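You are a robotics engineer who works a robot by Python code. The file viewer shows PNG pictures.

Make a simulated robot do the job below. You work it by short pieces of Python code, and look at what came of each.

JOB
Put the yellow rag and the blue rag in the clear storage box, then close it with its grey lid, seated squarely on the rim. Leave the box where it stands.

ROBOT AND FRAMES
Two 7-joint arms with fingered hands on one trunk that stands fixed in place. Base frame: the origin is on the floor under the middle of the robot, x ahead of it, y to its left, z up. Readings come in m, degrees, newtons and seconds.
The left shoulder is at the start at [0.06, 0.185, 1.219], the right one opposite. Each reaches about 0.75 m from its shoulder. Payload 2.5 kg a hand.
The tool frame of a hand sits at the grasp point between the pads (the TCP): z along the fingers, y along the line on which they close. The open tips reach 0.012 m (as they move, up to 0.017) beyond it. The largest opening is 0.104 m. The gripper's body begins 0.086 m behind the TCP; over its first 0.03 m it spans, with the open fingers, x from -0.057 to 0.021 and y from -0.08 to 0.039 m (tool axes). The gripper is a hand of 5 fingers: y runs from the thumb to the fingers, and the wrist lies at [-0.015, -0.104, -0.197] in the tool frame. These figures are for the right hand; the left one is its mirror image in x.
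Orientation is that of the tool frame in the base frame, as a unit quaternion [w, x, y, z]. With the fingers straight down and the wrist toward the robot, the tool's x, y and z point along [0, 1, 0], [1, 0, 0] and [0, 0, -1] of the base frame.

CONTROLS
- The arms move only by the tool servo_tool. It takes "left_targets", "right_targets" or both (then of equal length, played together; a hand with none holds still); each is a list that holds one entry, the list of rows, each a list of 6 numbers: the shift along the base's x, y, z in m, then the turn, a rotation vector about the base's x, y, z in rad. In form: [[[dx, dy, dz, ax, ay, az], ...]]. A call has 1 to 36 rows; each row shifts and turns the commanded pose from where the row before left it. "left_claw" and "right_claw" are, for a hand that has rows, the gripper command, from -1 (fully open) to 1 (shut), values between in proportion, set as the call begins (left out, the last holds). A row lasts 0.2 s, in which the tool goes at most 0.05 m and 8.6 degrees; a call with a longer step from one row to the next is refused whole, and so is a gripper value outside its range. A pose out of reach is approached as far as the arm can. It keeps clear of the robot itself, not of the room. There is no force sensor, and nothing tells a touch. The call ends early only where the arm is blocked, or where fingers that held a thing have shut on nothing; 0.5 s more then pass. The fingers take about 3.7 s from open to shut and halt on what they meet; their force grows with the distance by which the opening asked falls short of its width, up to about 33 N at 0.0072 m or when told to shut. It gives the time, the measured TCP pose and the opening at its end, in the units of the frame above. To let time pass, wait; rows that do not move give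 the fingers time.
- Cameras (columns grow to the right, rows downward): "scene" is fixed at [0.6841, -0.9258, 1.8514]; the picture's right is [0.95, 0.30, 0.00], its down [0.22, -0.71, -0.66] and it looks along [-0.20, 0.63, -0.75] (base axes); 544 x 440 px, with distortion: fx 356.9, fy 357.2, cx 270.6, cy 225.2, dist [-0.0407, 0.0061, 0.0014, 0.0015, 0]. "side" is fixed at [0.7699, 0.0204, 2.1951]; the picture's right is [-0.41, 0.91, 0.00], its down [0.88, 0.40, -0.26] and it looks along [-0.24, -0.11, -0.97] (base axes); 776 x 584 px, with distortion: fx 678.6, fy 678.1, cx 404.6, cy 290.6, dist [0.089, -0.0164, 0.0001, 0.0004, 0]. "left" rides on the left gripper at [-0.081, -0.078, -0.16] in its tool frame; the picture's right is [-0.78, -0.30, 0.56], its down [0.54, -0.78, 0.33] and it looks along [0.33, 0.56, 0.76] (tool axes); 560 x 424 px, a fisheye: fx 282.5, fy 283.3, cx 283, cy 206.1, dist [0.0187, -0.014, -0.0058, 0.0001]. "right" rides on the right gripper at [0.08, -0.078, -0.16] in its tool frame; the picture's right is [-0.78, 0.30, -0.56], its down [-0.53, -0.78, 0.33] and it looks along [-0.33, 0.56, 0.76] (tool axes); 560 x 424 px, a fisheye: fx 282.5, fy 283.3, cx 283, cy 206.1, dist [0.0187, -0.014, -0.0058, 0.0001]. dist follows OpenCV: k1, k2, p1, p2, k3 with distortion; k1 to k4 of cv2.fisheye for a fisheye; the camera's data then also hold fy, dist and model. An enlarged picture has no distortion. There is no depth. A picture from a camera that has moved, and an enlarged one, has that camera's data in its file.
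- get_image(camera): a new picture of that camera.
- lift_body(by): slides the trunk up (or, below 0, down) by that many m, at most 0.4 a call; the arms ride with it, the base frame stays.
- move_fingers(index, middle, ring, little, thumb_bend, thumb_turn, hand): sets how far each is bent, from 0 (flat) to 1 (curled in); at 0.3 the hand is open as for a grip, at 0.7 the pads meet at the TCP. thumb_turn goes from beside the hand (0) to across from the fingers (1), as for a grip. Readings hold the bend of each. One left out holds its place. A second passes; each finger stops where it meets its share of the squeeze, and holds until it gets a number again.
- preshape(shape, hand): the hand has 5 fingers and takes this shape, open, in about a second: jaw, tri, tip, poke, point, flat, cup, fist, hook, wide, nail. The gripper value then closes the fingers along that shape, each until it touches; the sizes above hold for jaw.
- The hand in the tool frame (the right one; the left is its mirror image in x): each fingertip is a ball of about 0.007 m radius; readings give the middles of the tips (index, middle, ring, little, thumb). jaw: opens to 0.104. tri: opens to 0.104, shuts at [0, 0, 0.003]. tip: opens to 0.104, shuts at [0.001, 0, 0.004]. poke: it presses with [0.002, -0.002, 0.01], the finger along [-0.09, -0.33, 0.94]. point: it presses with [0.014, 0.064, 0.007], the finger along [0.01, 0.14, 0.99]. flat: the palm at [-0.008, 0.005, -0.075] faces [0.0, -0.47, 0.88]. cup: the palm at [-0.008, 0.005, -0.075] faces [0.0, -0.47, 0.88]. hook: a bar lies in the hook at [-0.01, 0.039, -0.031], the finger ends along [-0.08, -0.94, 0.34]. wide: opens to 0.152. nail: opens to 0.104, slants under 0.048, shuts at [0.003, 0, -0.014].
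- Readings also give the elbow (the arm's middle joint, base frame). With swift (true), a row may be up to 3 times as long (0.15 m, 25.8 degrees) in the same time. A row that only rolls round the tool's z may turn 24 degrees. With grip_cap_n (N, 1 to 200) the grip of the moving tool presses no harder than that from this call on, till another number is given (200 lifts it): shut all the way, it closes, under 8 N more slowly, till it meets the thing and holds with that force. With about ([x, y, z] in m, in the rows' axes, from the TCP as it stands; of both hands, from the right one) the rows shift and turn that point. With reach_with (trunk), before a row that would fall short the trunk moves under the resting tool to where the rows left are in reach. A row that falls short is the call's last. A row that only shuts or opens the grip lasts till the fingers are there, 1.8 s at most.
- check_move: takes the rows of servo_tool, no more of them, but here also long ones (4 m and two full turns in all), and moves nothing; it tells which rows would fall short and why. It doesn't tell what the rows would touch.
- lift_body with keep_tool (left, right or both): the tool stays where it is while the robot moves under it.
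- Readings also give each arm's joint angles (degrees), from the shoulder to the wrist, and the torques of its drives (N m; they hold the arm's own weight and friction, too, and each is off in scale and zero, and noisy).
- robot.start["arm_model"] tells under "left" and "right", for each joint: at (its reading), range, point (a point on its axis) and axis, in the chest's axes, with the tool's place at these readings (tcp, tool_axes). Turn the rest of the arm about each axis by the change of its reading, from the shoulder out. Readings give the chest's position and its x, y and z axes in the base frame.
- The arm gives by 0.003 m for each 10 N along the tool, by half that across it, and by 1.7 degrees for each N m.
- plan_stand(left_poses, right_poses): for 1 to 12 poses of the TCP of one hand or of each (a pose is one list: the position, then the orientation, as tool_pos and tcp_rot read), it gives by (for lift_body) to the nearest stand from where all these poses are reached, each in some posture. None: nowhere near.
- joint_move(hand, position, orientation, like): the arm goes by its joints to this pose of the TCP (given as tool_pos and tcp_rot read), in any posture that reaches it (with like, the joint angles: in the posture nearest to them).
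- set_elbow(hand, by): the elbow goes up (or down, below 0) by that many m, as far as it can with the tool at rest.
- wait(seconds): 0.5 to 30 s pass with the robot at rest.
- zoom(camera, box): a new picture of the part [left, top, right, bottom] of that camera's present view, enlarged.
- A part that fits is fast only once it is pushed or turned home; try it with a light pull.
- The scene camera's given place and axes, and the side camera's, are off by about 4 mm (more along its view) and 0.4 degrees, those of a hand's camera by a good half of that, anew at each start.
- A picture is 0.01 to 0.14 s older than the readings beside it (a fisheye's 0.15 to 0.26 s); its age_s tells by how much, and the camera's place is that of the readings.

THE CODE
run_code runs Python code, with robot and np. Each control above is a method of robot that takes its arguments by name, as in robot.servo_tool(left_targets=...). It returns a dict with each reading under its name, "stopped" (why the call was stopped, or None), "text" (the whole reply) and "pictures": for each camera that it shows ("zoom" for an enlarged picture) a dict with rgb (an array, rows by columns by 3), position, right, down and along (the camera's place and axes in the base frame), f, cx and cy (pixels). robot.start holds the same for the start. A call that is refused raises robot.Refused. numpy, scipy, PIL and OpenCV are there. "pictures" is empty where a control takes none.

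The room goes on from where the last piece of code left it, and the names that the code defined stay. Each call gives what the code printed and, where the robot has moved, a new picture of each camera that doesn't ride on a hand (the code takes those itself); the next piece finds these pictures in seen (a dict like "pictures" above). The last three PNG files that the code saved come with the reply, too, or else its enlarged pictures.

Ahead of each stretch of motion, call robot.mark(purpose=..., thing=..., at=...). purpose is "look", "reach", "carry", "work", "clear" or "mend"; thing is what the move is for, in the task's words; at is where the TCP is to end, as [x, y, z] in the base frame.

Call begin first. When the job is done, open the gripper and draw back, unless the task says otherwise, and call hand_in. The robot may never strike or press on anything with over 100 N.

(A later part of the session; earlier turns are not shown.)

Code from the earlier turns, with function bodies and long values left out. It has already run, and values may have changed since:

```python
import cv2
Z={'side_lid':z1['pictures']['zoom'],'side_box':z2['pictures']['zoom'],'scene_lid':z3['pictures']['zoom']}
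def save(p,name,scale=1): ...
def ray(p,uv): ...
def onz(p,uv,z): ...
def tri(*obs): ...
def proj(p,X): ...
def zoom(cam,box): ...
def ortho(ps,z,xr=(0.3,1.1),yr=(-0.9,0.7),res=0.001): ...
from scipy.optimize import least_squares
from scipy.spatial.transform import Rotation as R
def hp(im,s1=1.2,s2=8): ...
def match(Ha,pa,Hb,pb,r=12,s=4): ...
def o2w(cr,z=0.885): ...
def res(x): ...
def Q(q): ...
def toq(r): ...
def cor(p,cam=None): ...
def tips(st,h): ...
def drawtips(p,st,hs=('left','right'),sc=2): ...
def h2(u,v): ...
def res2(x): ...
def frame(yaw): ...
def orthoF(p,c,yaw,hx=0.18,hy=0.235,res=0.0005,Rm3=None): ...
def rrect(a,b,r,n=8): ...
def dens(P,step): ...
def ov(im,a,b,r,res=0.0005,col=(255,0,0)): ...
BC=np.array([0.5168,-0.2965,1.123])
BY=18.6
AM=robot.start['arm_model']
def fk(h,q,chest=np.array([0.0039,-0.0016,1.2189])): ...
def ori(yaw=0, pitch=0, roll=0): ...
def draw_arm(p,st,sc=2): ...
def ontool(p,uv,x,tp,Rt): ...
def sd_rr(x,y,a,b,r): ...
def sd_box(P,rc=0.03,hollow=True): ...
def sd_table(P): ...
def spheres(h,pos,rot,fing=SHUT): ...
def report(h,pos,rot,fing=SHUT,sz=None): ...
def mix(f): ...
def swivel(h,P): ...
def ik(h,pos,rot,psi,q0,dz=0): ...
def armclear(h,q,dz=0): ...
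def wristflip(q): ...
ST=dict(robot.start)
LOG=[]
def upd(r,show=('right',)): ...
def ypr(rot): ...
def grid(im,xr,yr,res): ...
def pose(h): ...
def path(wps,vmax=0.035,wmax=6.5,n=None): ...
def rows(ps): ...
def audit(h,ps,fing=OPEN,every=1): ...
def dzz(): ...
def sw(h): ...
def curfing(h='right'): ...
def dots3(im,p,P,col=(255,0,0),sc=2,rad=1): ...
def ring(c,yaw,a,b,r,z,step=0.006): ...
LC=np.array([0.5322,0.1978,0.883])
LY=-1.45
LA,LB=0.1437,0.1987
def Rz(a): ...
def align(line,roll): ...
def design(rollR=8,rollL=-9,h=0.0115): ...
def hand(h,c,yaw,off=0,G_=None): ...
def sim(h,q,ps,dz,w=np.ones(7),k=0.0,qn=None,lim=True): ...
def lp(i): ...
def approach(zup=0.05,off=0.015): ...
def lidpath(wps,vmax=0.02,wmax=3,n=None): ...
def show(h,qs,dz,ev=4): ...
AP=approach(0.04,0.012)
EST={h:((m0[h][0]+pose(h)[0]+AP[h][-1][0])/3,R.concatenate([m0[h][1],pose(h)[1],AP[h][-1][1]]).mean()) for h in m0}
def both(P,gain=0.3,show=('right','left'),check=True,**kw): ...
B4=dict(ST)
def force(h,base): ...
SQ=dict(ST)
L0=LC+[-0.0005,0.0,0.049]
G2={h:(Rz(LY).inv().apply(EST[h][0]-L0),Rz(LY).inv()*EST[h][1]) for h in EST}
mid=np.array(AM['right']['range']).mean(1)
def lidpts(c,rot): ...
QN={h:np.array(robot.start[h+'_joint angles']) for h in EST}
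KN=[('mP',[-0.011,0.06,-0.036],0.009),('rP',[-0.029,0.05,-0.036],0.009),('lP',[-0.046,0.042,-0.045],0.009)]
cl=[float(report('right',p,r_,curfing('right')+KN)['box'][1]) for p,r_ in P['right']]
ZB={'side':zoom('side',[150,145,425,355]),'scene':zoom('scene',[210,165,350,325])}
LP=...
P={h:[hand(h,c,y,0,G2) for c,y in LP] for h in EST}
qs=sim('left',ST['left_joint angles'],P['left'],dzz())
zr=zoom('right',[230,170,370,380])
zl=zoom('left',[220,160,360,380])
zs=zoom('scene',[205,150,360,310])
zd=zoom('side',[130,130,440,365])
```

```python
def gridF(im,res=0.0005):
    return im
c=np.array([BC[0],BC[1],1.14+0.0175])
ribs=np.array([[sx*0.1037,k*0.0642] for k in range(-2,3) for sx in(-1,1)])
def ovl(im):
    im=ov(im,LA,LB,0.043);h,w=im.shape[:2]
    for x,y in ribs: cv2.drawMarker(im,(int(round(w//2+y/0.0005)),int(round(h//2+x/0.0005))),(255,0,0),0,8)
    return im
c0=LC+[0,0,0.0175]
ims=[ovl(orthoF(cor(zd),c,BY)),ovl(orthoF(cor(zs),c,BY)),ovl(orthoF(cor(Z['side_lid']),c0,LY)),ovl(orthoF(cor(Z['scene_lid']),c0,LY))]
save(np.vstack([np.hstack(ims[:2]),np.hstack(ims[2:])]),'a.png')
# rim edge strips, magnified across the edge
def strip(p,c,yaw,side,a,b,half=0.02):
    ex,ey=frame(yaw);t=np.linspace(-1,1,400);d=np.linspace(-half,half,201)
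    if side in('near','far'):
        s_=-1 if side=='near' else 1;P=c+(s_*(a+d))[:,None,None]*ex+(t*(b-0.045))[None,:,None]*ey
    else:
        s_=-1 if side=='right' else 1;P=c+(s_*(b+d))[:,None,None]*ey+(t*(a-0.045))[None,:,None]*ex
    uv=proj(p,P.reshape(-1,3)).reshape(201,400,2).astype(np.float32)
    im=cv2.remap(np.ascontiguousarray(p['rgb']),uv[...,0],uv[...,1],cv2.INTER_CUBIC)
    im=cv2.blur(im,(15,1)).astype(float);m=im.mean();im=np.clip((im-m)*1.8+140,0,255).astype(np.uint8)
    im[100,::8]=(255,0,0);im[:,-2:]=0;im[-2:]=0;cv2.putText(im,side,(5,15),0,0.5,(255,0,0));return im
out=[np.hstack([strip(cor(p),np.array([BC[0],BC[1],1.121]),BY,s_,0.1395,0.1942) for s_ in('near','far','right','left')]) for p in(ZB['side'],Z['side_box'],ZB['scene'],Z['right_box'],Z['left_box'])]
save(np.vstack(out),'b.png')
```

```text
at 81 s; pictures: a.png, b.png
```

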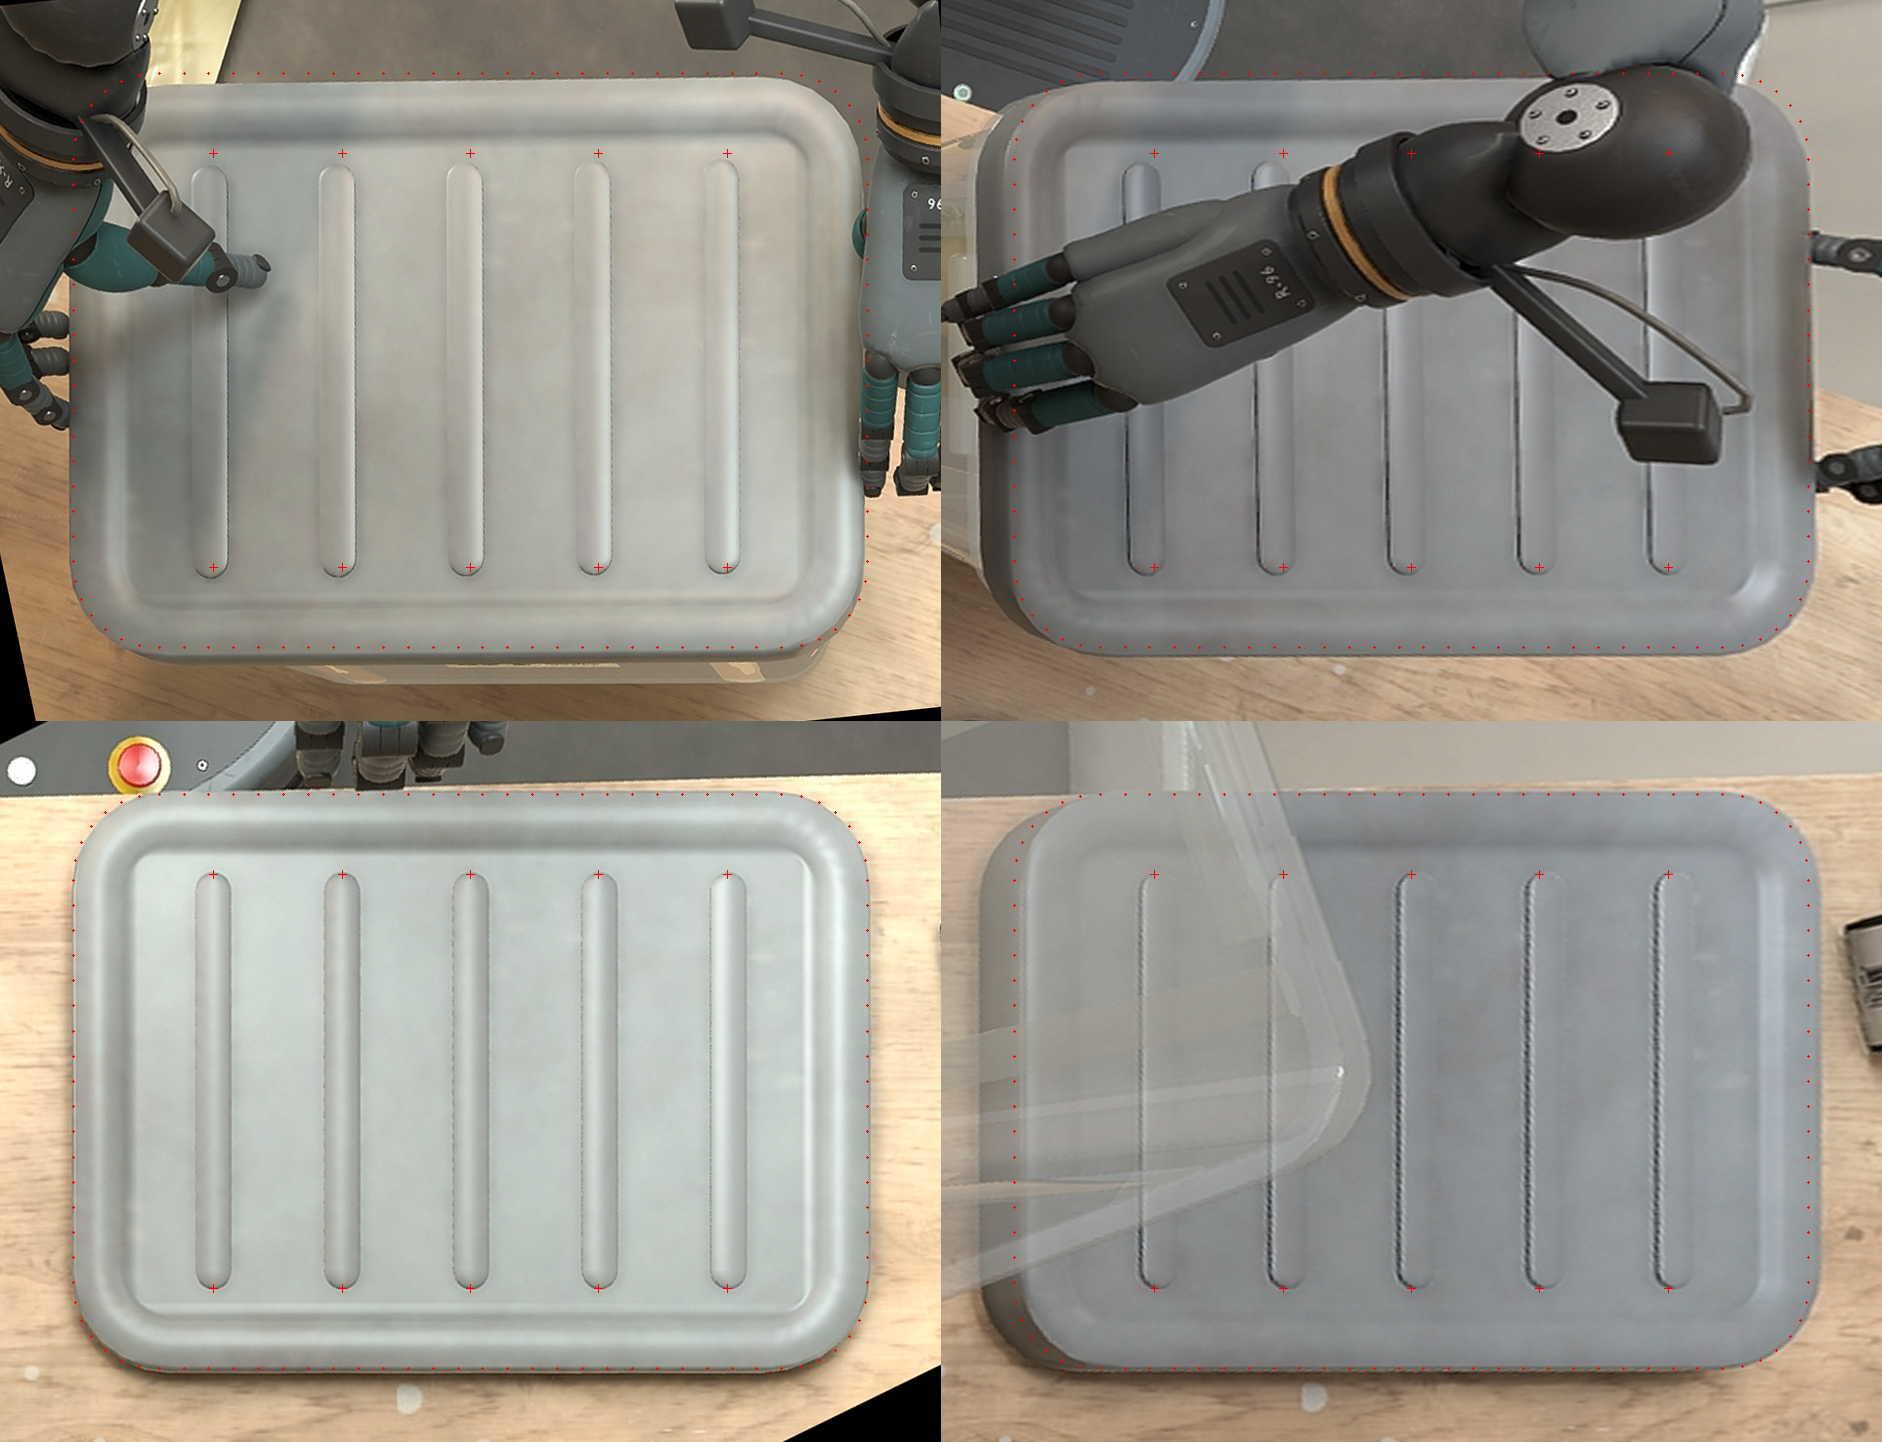

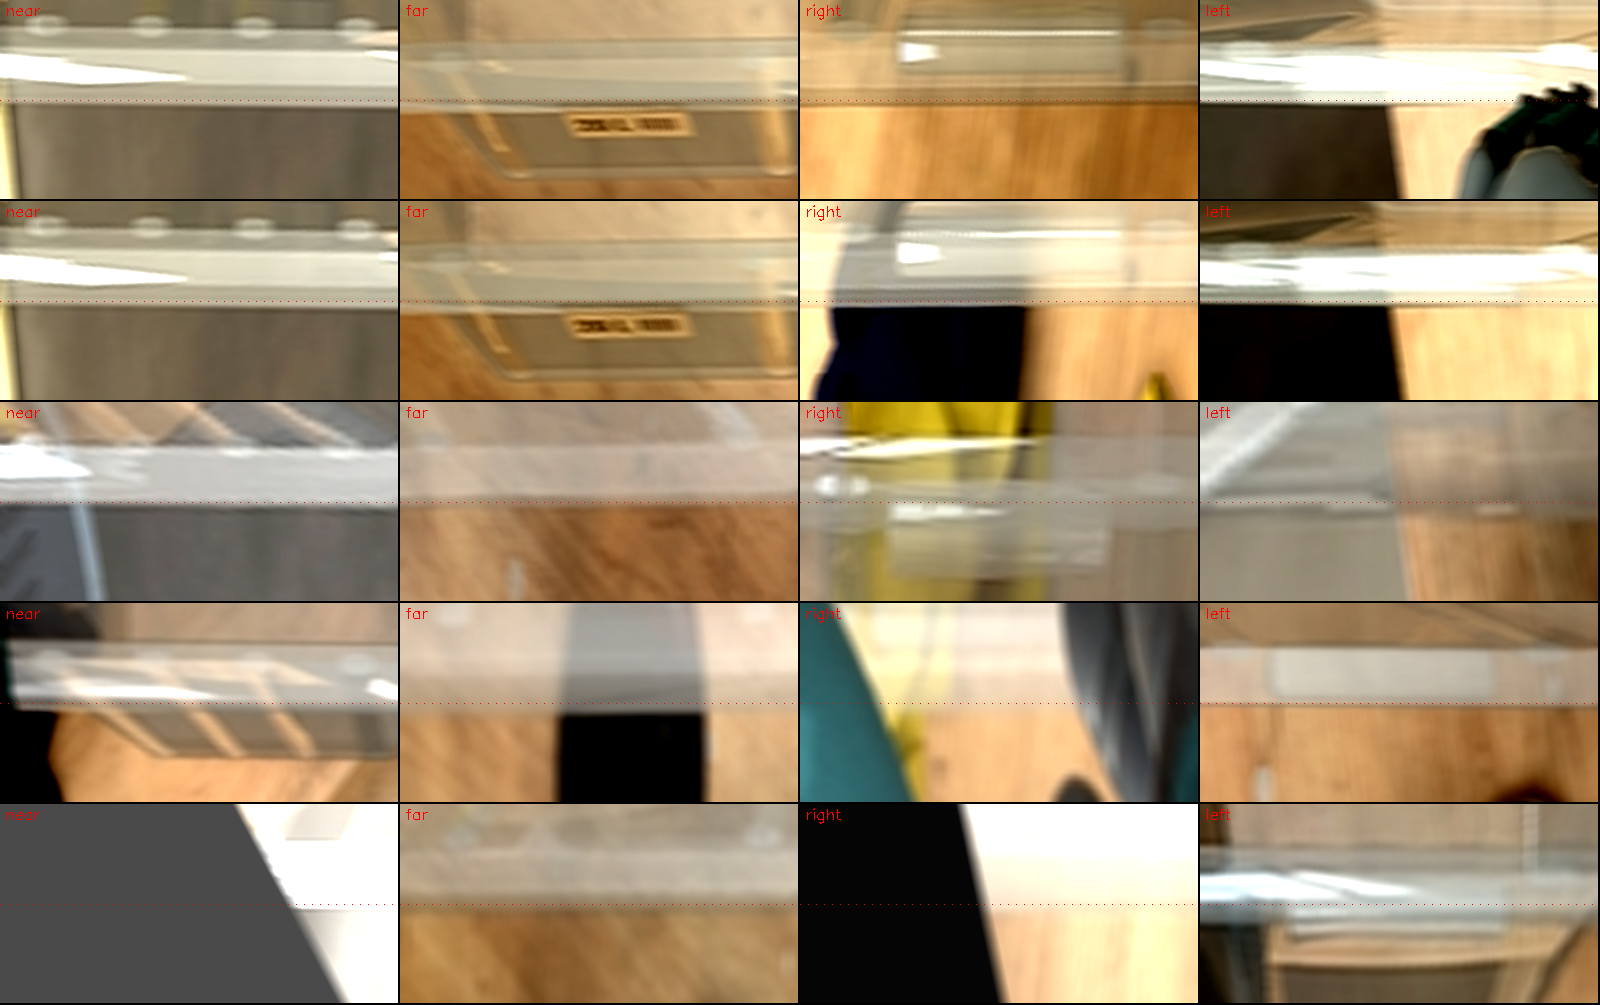

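```python
def f2w(cr,c,yaw,res=0.0005):
    ex,ey=frame(yaw);return np.array(c)+ex*(cr[1]-360)*res+ey*(cr[0]-470)*res
def fitribs(obs,c,yaw,x0):
    def f(x):
        Rl=R.from_euler('ZYX',x[3:],degrees=True);r=[]
        for p,k,sx,cr in obs:
            X=x[:3]+Rl.apply([sx*0.1035,k*0.0642,0.0195]);o=p['position'];d=f2w(cr,c,yaw)-o;d/=np.linalg.norm(d);v=X-o;r+=list((v-d*(v@d))*1000)
        return r
    s_=least_squares(f,x0,x_scale=[.001]*3+[.2]*3);return s_.x,np.sqrt(np.mean(np.square(s_.fun)))
pd_,ps_=cor(zd),cor(zs)
obs=[(pd_,k,-1,cr) for k,cr in zip(range(-2,3),[(210.5,166),(337,165),(465,163.5),(593,162.5),(722,161)])]+[(pd_,k,1,cr) for k,cr in zip(range(-2,3),[(211,577),(338,576.5),(466,575.5),(595,574.5),(723,573.5)])]
obs+=[(ps_,k,1,(u-941,v)) for k,(u,v) in zip(range(-2,3),[(1146,575),(1276,574.5),(1406,574.5),(1536,574.5),(1667,574)])]+[(ps_,-2,-1,(1142-941,162))]
x,e=fitribs(obs,c,BY,np.r_[BC[:2],1.14,BY,0,0]);print(x,e,Rz(BY).inv().apply(x[:3]-BC))
def lidov(p,x,sc=2):
    im=cv2.resize(np.ascontiguousarray(p['rgb']),None,fx=sc,fy=sc,interpolation=cv2.INTER_CUBIC)
    Rl=R.from_euler('ZYX',x[3:],degrees=True);q=dens(rrect(0.1442,0.1992,0.045),0.012)
    dots3(im,p,x[:3]+Rl.apply(np.c_[q,np.zeros(len(q))]),(0,0,255),sc);dots3(im,p,x[:3]+Rl.apply(np.c_[q,np.full(len(q),0.0205)]),(255,0,0),sc)
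    dots3(im,p,x[:3]+Rl.apply(np.c_[ribs,np.full(10,0.0195)]),(0,160,0),sc,2);return im
XL=x
z1_=zoom('scene',[215,235,350,300])
save(lidov(cor(z1_),x,3),'a.png');save(lidov(ps_,x),'b.png');save(lidov(pd_,x),'c.png')
```

```text
[ 0.5215 -0.2972  1.1363 18.8435 -0.5828  0.7892] 0.15852248371590122 [ 0.0042 -0.0022  0.0133]
at 81 s; pictures: a.png, b.png, c.png
```

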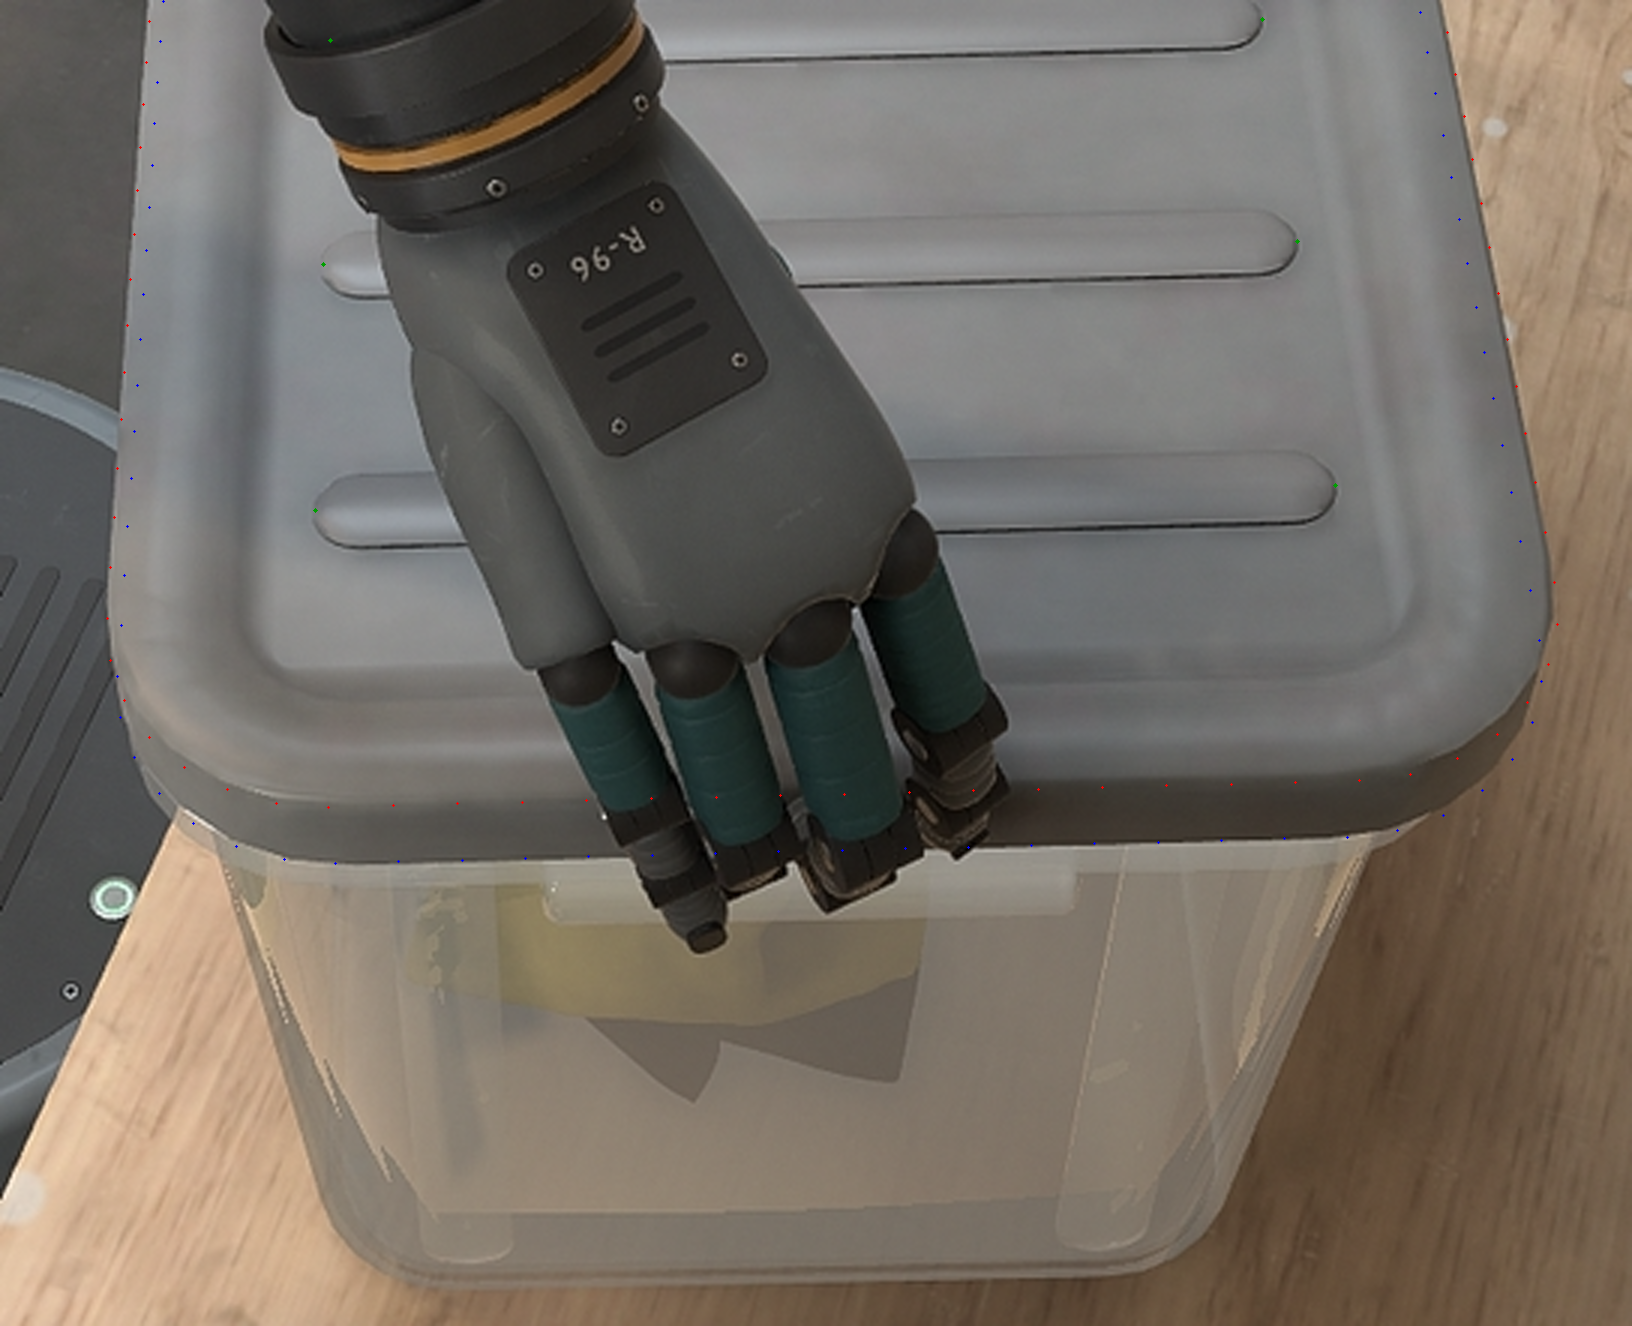

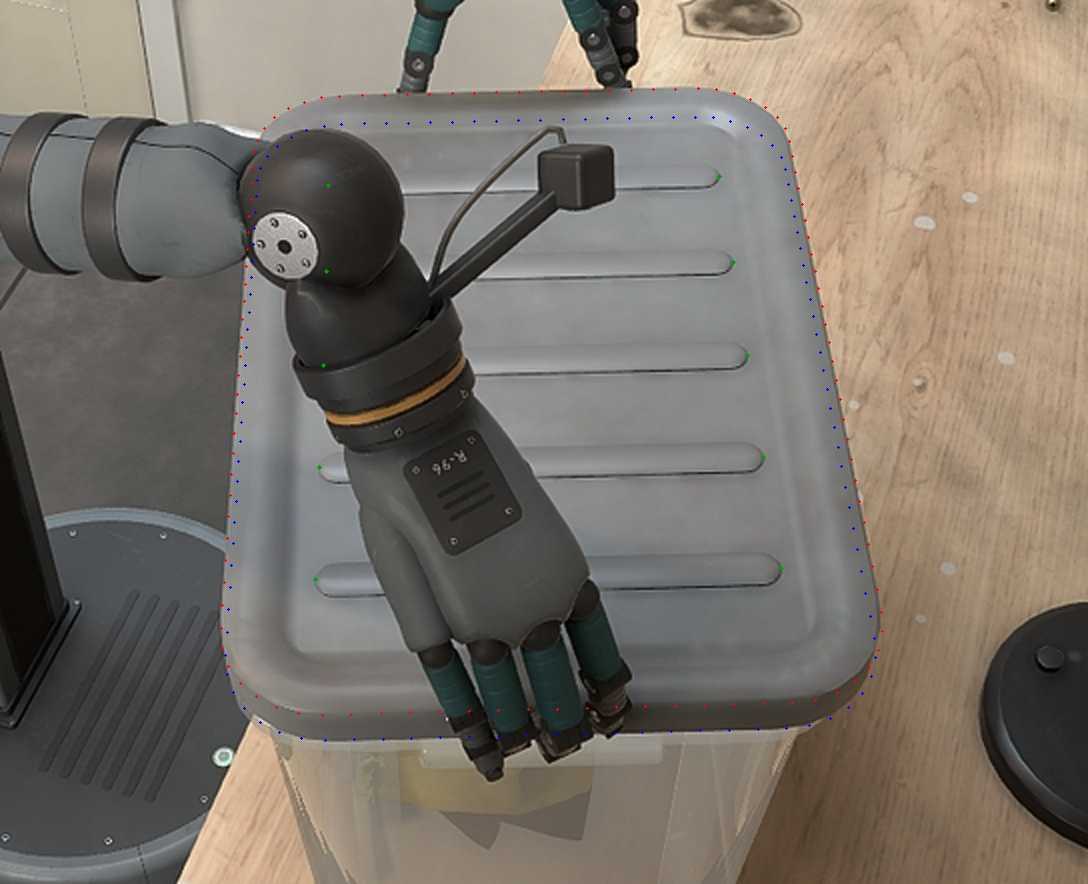

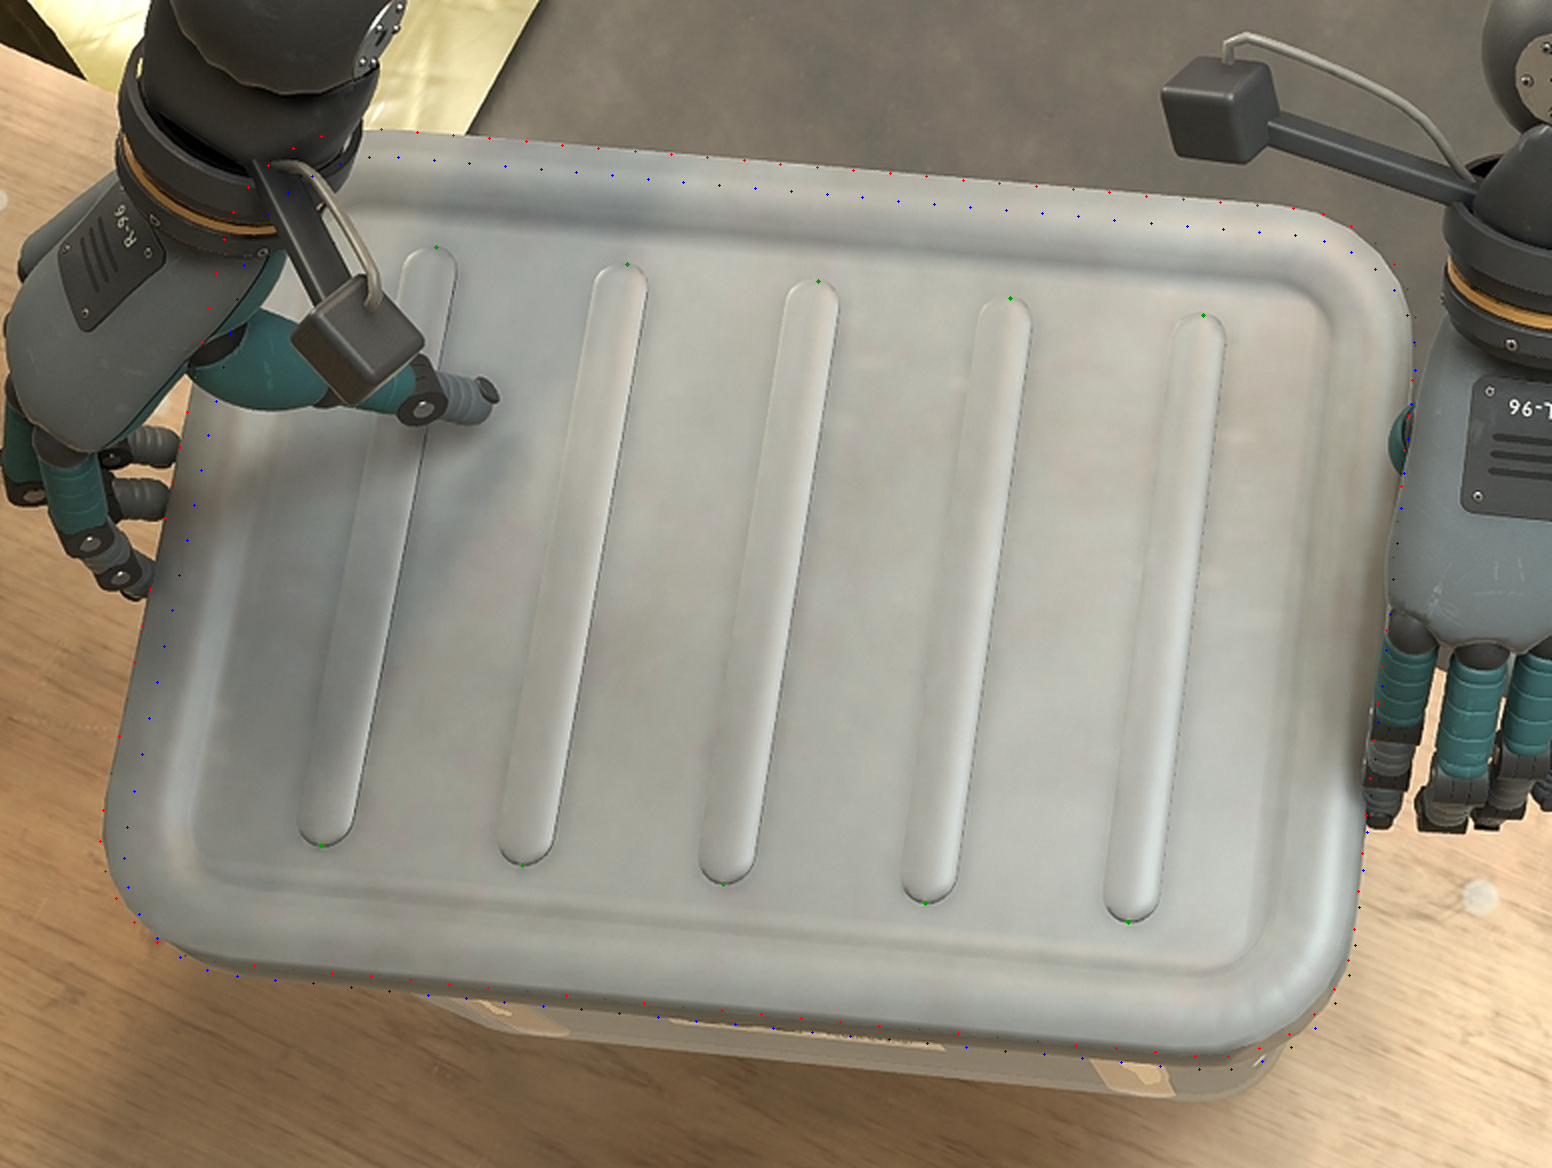

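```python
def RL(x): return R.from_euler('ZYX',x[3:],degrees=True)
def lidortho(p,x):
    Rl=RL(x);return orthoF(p,x[:3]+Rl.apply([0,0,0.0195]),0,Rm3=Rl.as_matrix())
def hpg(im):
    g=im.astype(np.float32).mean(2);return (cv2.GaussianBlur(g,(0,0),1.0)-cv2.GaussianBlur(g,(0,0),6))/(cv2.GaussianBlur(g,(0,0),6)+10)
TPL={'side':hpg(lidortho(pd_,XL)),'scene':hpg(lidortho(ps_,XL))}
FE={'side':[(k,s_) for k in range(-2,3) for s_ in(-1,1) if (k,s_)!=(-2,-1)],'scene':[(k,1) for k in range(-2,3)]+[(-2,-1)]}
def track(x,pics=None):
    pics=pics or {'scene':cor(zoom('scene',[205,150,360,310])),'side':cor(zoom('side',[130,130,440,365]))}
    x=np.array(x,float)
    for it in range(2):
        ob=[]
        for cam,p in pics.items():
            Hn=hpg(lidortho(p,x))
            for k,s_ in FE[cam]:
                cr=(int(round(470+k*128.4)),360+s_*202);q,mx=match(TPL[cam],cr,Hn,cr,r=23,s=24 if it==0 else 6)
                if q is not None and mx>0.6:
                    m=np.array([(cr[1]-360)*.0005,(cr[0]-470)*.0005,0.0195]);w=x[:3]+RL(x).apply([(q[1]-360)*.0005,(q[0]-470)*.0005,0.0195]);d=w-p['position'];ob.append((m,p['position'],d/np.linalg.norm(d),cam))
        def f(y):
            r=[]
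            for m,o,d,_ in ob: v=y[:3]+RL(y).apply(m)-o;r+=list((v-d*(v@d))*1000)
            return r
        s_=least_squares(f,x,x_scale=[.001]*3+[.2]*3,loss='soft_l1',f_scale=0.3);x=s_.x
    print('lid',x,'n',[sum(o[3]==c for o in ob) for c in pics],'rms',np.sqrt(np.mean(s_.fun**2)).round(2),'in box frame mm',(1000*Rz(BY).inv().apply(x[:3]-BC)).round(1),'dyaw',round(x[3]-BY,2))
    return x,pics
def lidmove(x,wps,n):
    c0,R0_=x[:3],RL(x);LP=path([(c0,R0_)]+[(np.array(c,float),r_) for c,r_ in wps],n=n)
    return {h:[(c+(r_*R0_.inv()).apply(EST[h][0]-c0),r_*R0_.inv()*EST[h][1]) for c,r_ in LP] for h in EST}
P=lidmove(XL,[([BC[0],BC[1],1.1275],Rz(BY))],5)
r=both(P,gain=0)
XL2,pics=track(np.r_[BC[:2],1.1275,BY,0,0])
save(lidov(pics['scene'],XL2),'b.png');save(lidov(pics['side'],XL2),'c.png')
```

```text
t 82.2 stopped: None chest [0.0064, -0.0033, 1.2879]
{"left joints allow a turn about the tool's z of": [170.0, -50.0], "right joints allow a turn about the tool's z of": [50.0, -50.0]}
  right [0.561, -0.4639, 1.1518] [-42.7  -4.1   7.3] gap 0.1058 q [96.6, 60.2, -84.8, 60.4, 69.3, -72.3, 46.1] elbow [0.2118, -0.4088, 1.3057] tq [7.45, -3.21, 6.79, 4.29, 1.84, 0.41, -0.14]
   bend [0.41, 0.51, 0.57, 0.45, 0.05, 0.93] tips [[0.0104, 0.0437, 0.0055], [-0.0129, 0.0321, 0.003], [-0.0258, 0.0242, 0.0016], [-0.0425, 0.0415, -0.0126], [0.005, -0.0765, -0.0063]]
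  left [0.4469, -0.1023, 1.1434] [21.8 -0.  -9.2] gap 0.0988 q [99.2, -0.9, -88.7, 93.1, 61.9, -99.1, 115.9] elbow [0.3259, 0.1611, 1.3285] tq [15.27, -2.38, 10.18, -0.48, -2.0, 2.11, 0.11]
   bend [0.28, 0.3, 0.3, 0.3, 0.34, 1.0] tips [[-0.006, 0.0601, 0.002], [0.0111, 0.0594, 0.0036], [0.0277, 0.0596, 0.0003], [0.0434, 0.0576, -0.0193], [0.0027, -0.0561, 0.0008]]
right err [-0.0009 -0.0046  0.    ] [ 0.3894  0.1426 -0.354 ] swivel 82 (0.179, 0.406)
left err [-0.     -0.0041 -0.0002] [ 0.3962 -0.0023  0.3566] swivel 96 (0.185, 0.404)
lid [ 0.5165 -0.2965  1.1275 18.6824  0.3237 -0.2069] n [6, 9] rms 0.05 in box frame mm [-0.3  0.1  4.5] dyaw 0.08
at 82 s; pictures: scene, side, b.png, c.png
```

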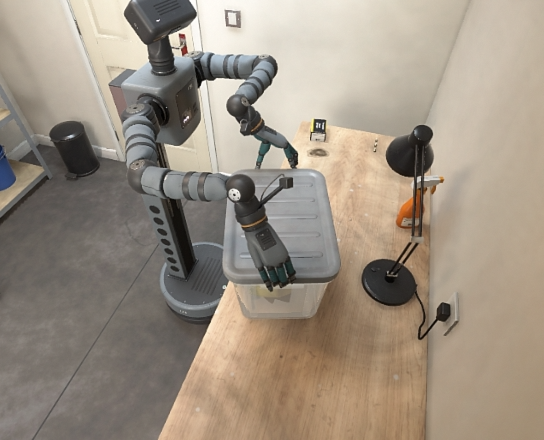

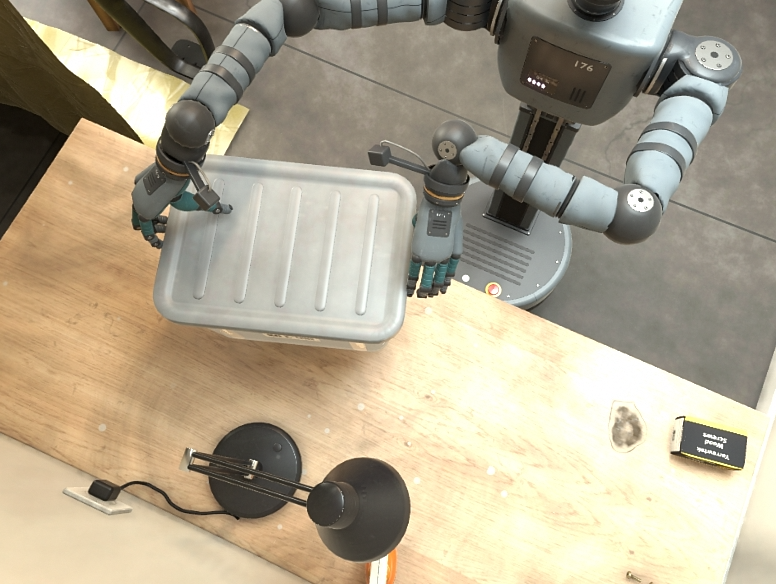

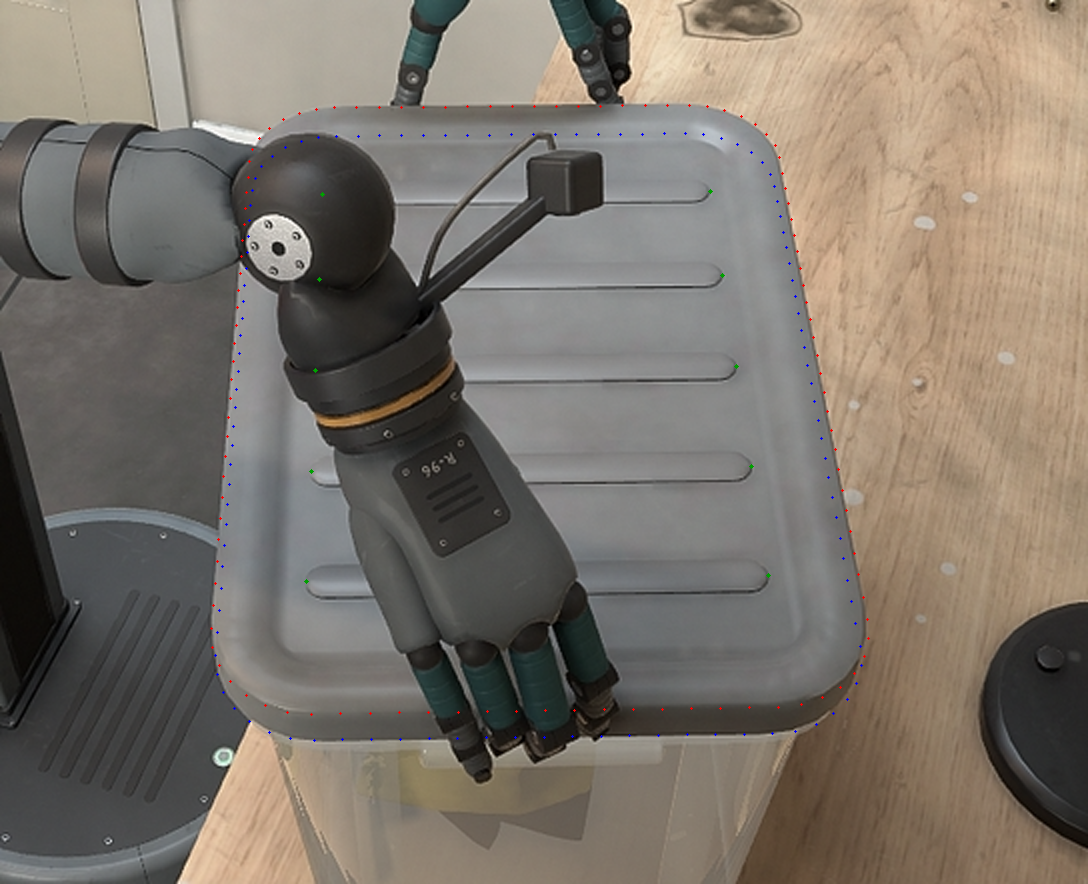

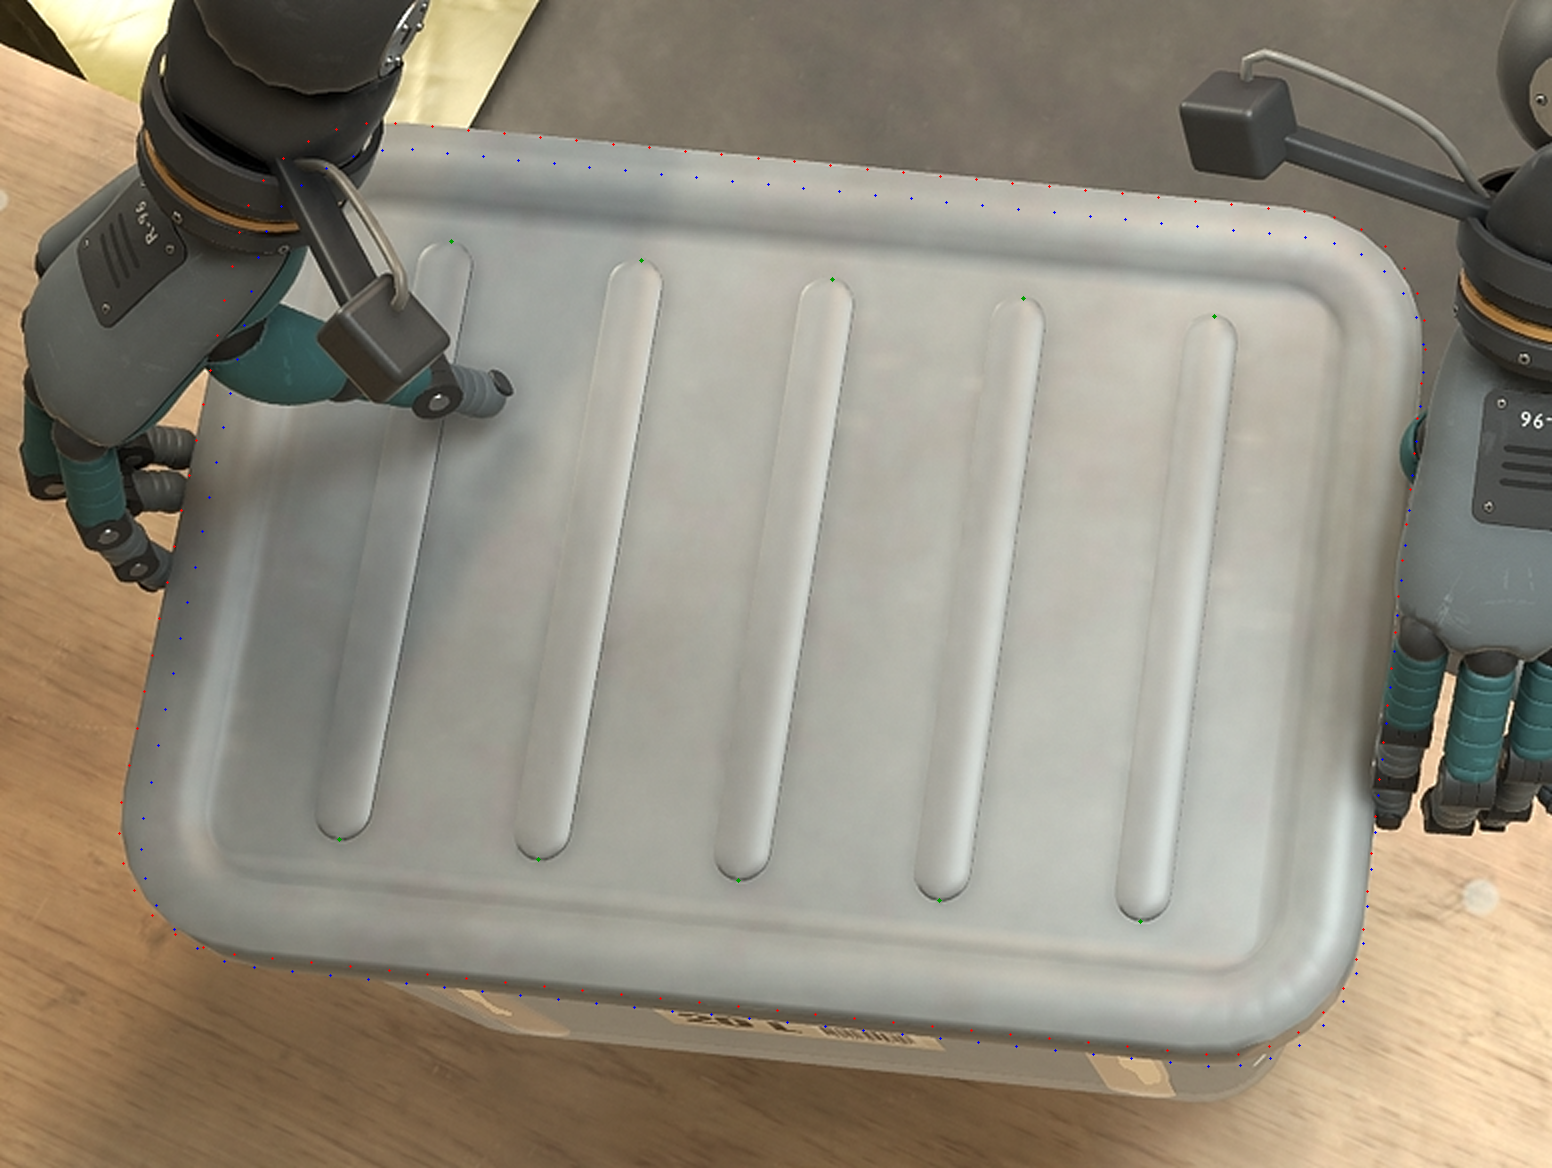

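```python
HV=dict(ST)
P=lidmove(XL2,[([BC[0],BC[1],1.122],R.from_euler('ZYX',[BY,0.1,-0.05],degrees=True)),([BC[0],BC[1],1.102],R.from_euler('ZYX',[BY,0.1,-0.05],degrees=True))],9)
r=both(P,gain=0)
for h in EST: print(h,force(h,HV))
XL3,pics=track(np.r_[BC[:2],1.106,BY,0,0])
save(lidov(pics['scene'],XL3),'b.png');save(lidov(pics['side'],XL3),'c.png')
zr=zoom('right',[230,170,370,380]);zl=zoom('left',[220,160,360,380]);save(np.hstack([zr['rgb'],zl['rgb']]),'a.png',1.5)
```

```text
t 84.5 stopped: None chest [0.0052, -0.0027, 1.2892]
{"left joints allow a turn about the tool's z of": [170.0, -50.0], "right joints allow a turn about the tool's z of": [50.0, -50.0]}
  right [0.5603, -0.4641, 1.129] [-42.7  -3.7   7.4] gap 0.1058 q [93.1, 61.0, -84.8, 61.4, 68.8, -68.7, 47.7] elbow [0.207, -0.4117, 1.2979] tq [6.22, -3.38, 5.39, 4.02, 1.9, 0.18, -0.24]
   bend [0.41, 0.52, 0.58, 0.45, 0.05, 0.93] tips [[0.0104, 0.0437, 0.0055], [-0.0136, 0.0318, 0.0017], [-0.0263, 0.024, -0.0012], [-0.0425, 0.0415, -0.0126], [0.0063, -0.0772, -0.0061]]
  left [0.4477, -0.1021, 1.1211] [21.6  0.2 -9.1] gap 0.0988 q [96.5, -1.1, -90.9, 93.4, 59.1, -97.5, 117.0] elbow [0.3302, 0.1589, 1.3178] tq [11.93, -3.43, 7.63, -0.4, -1.39, 2.19, 0.1]
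   bend [0.28, 0.3, 0.3, 0.3, 0.34, 1.0] tips [[-0.0069, 0.061, 0.0023], [0.0111, 0.0594, 0.0036], [0.0277, 0.0596, 0.0003], [0.0434, 0.0576, -0.0193], [0.0027, -0.0561, 0.0008]]
right err [-0.0016 -0.0046  0.0032] [-0.0509 -0.043  -0.2987] swivel 84 (0.162, 0.394)
left err [ 0.0002 -0.0039  0.0024] [ 0.3023 -0.0774  0.3023] swivel 95 (0.164, 0.392)
left (array([ 1.7, -0.7, -8.7]), array([-3.34, -1.05, -2.55,  0.08,  0.61,  0.08, -0.01]))
right (array([ 0.7, -0.7, -3.3]), array([-1.23, -0.17, -1.4 , -0.27,  0.06, -0.23, -0.1 ]))
lid [ 0.5166 -0.2967  1.1074 18.5565  0.043  -0.0833] n [6, 9] rms 0.03 in box frame mm [ -0.3  -0.1 -15.6] dyaw -0.04
at 85 s; pictures: scene, side, b.png, c.png, a.png
```

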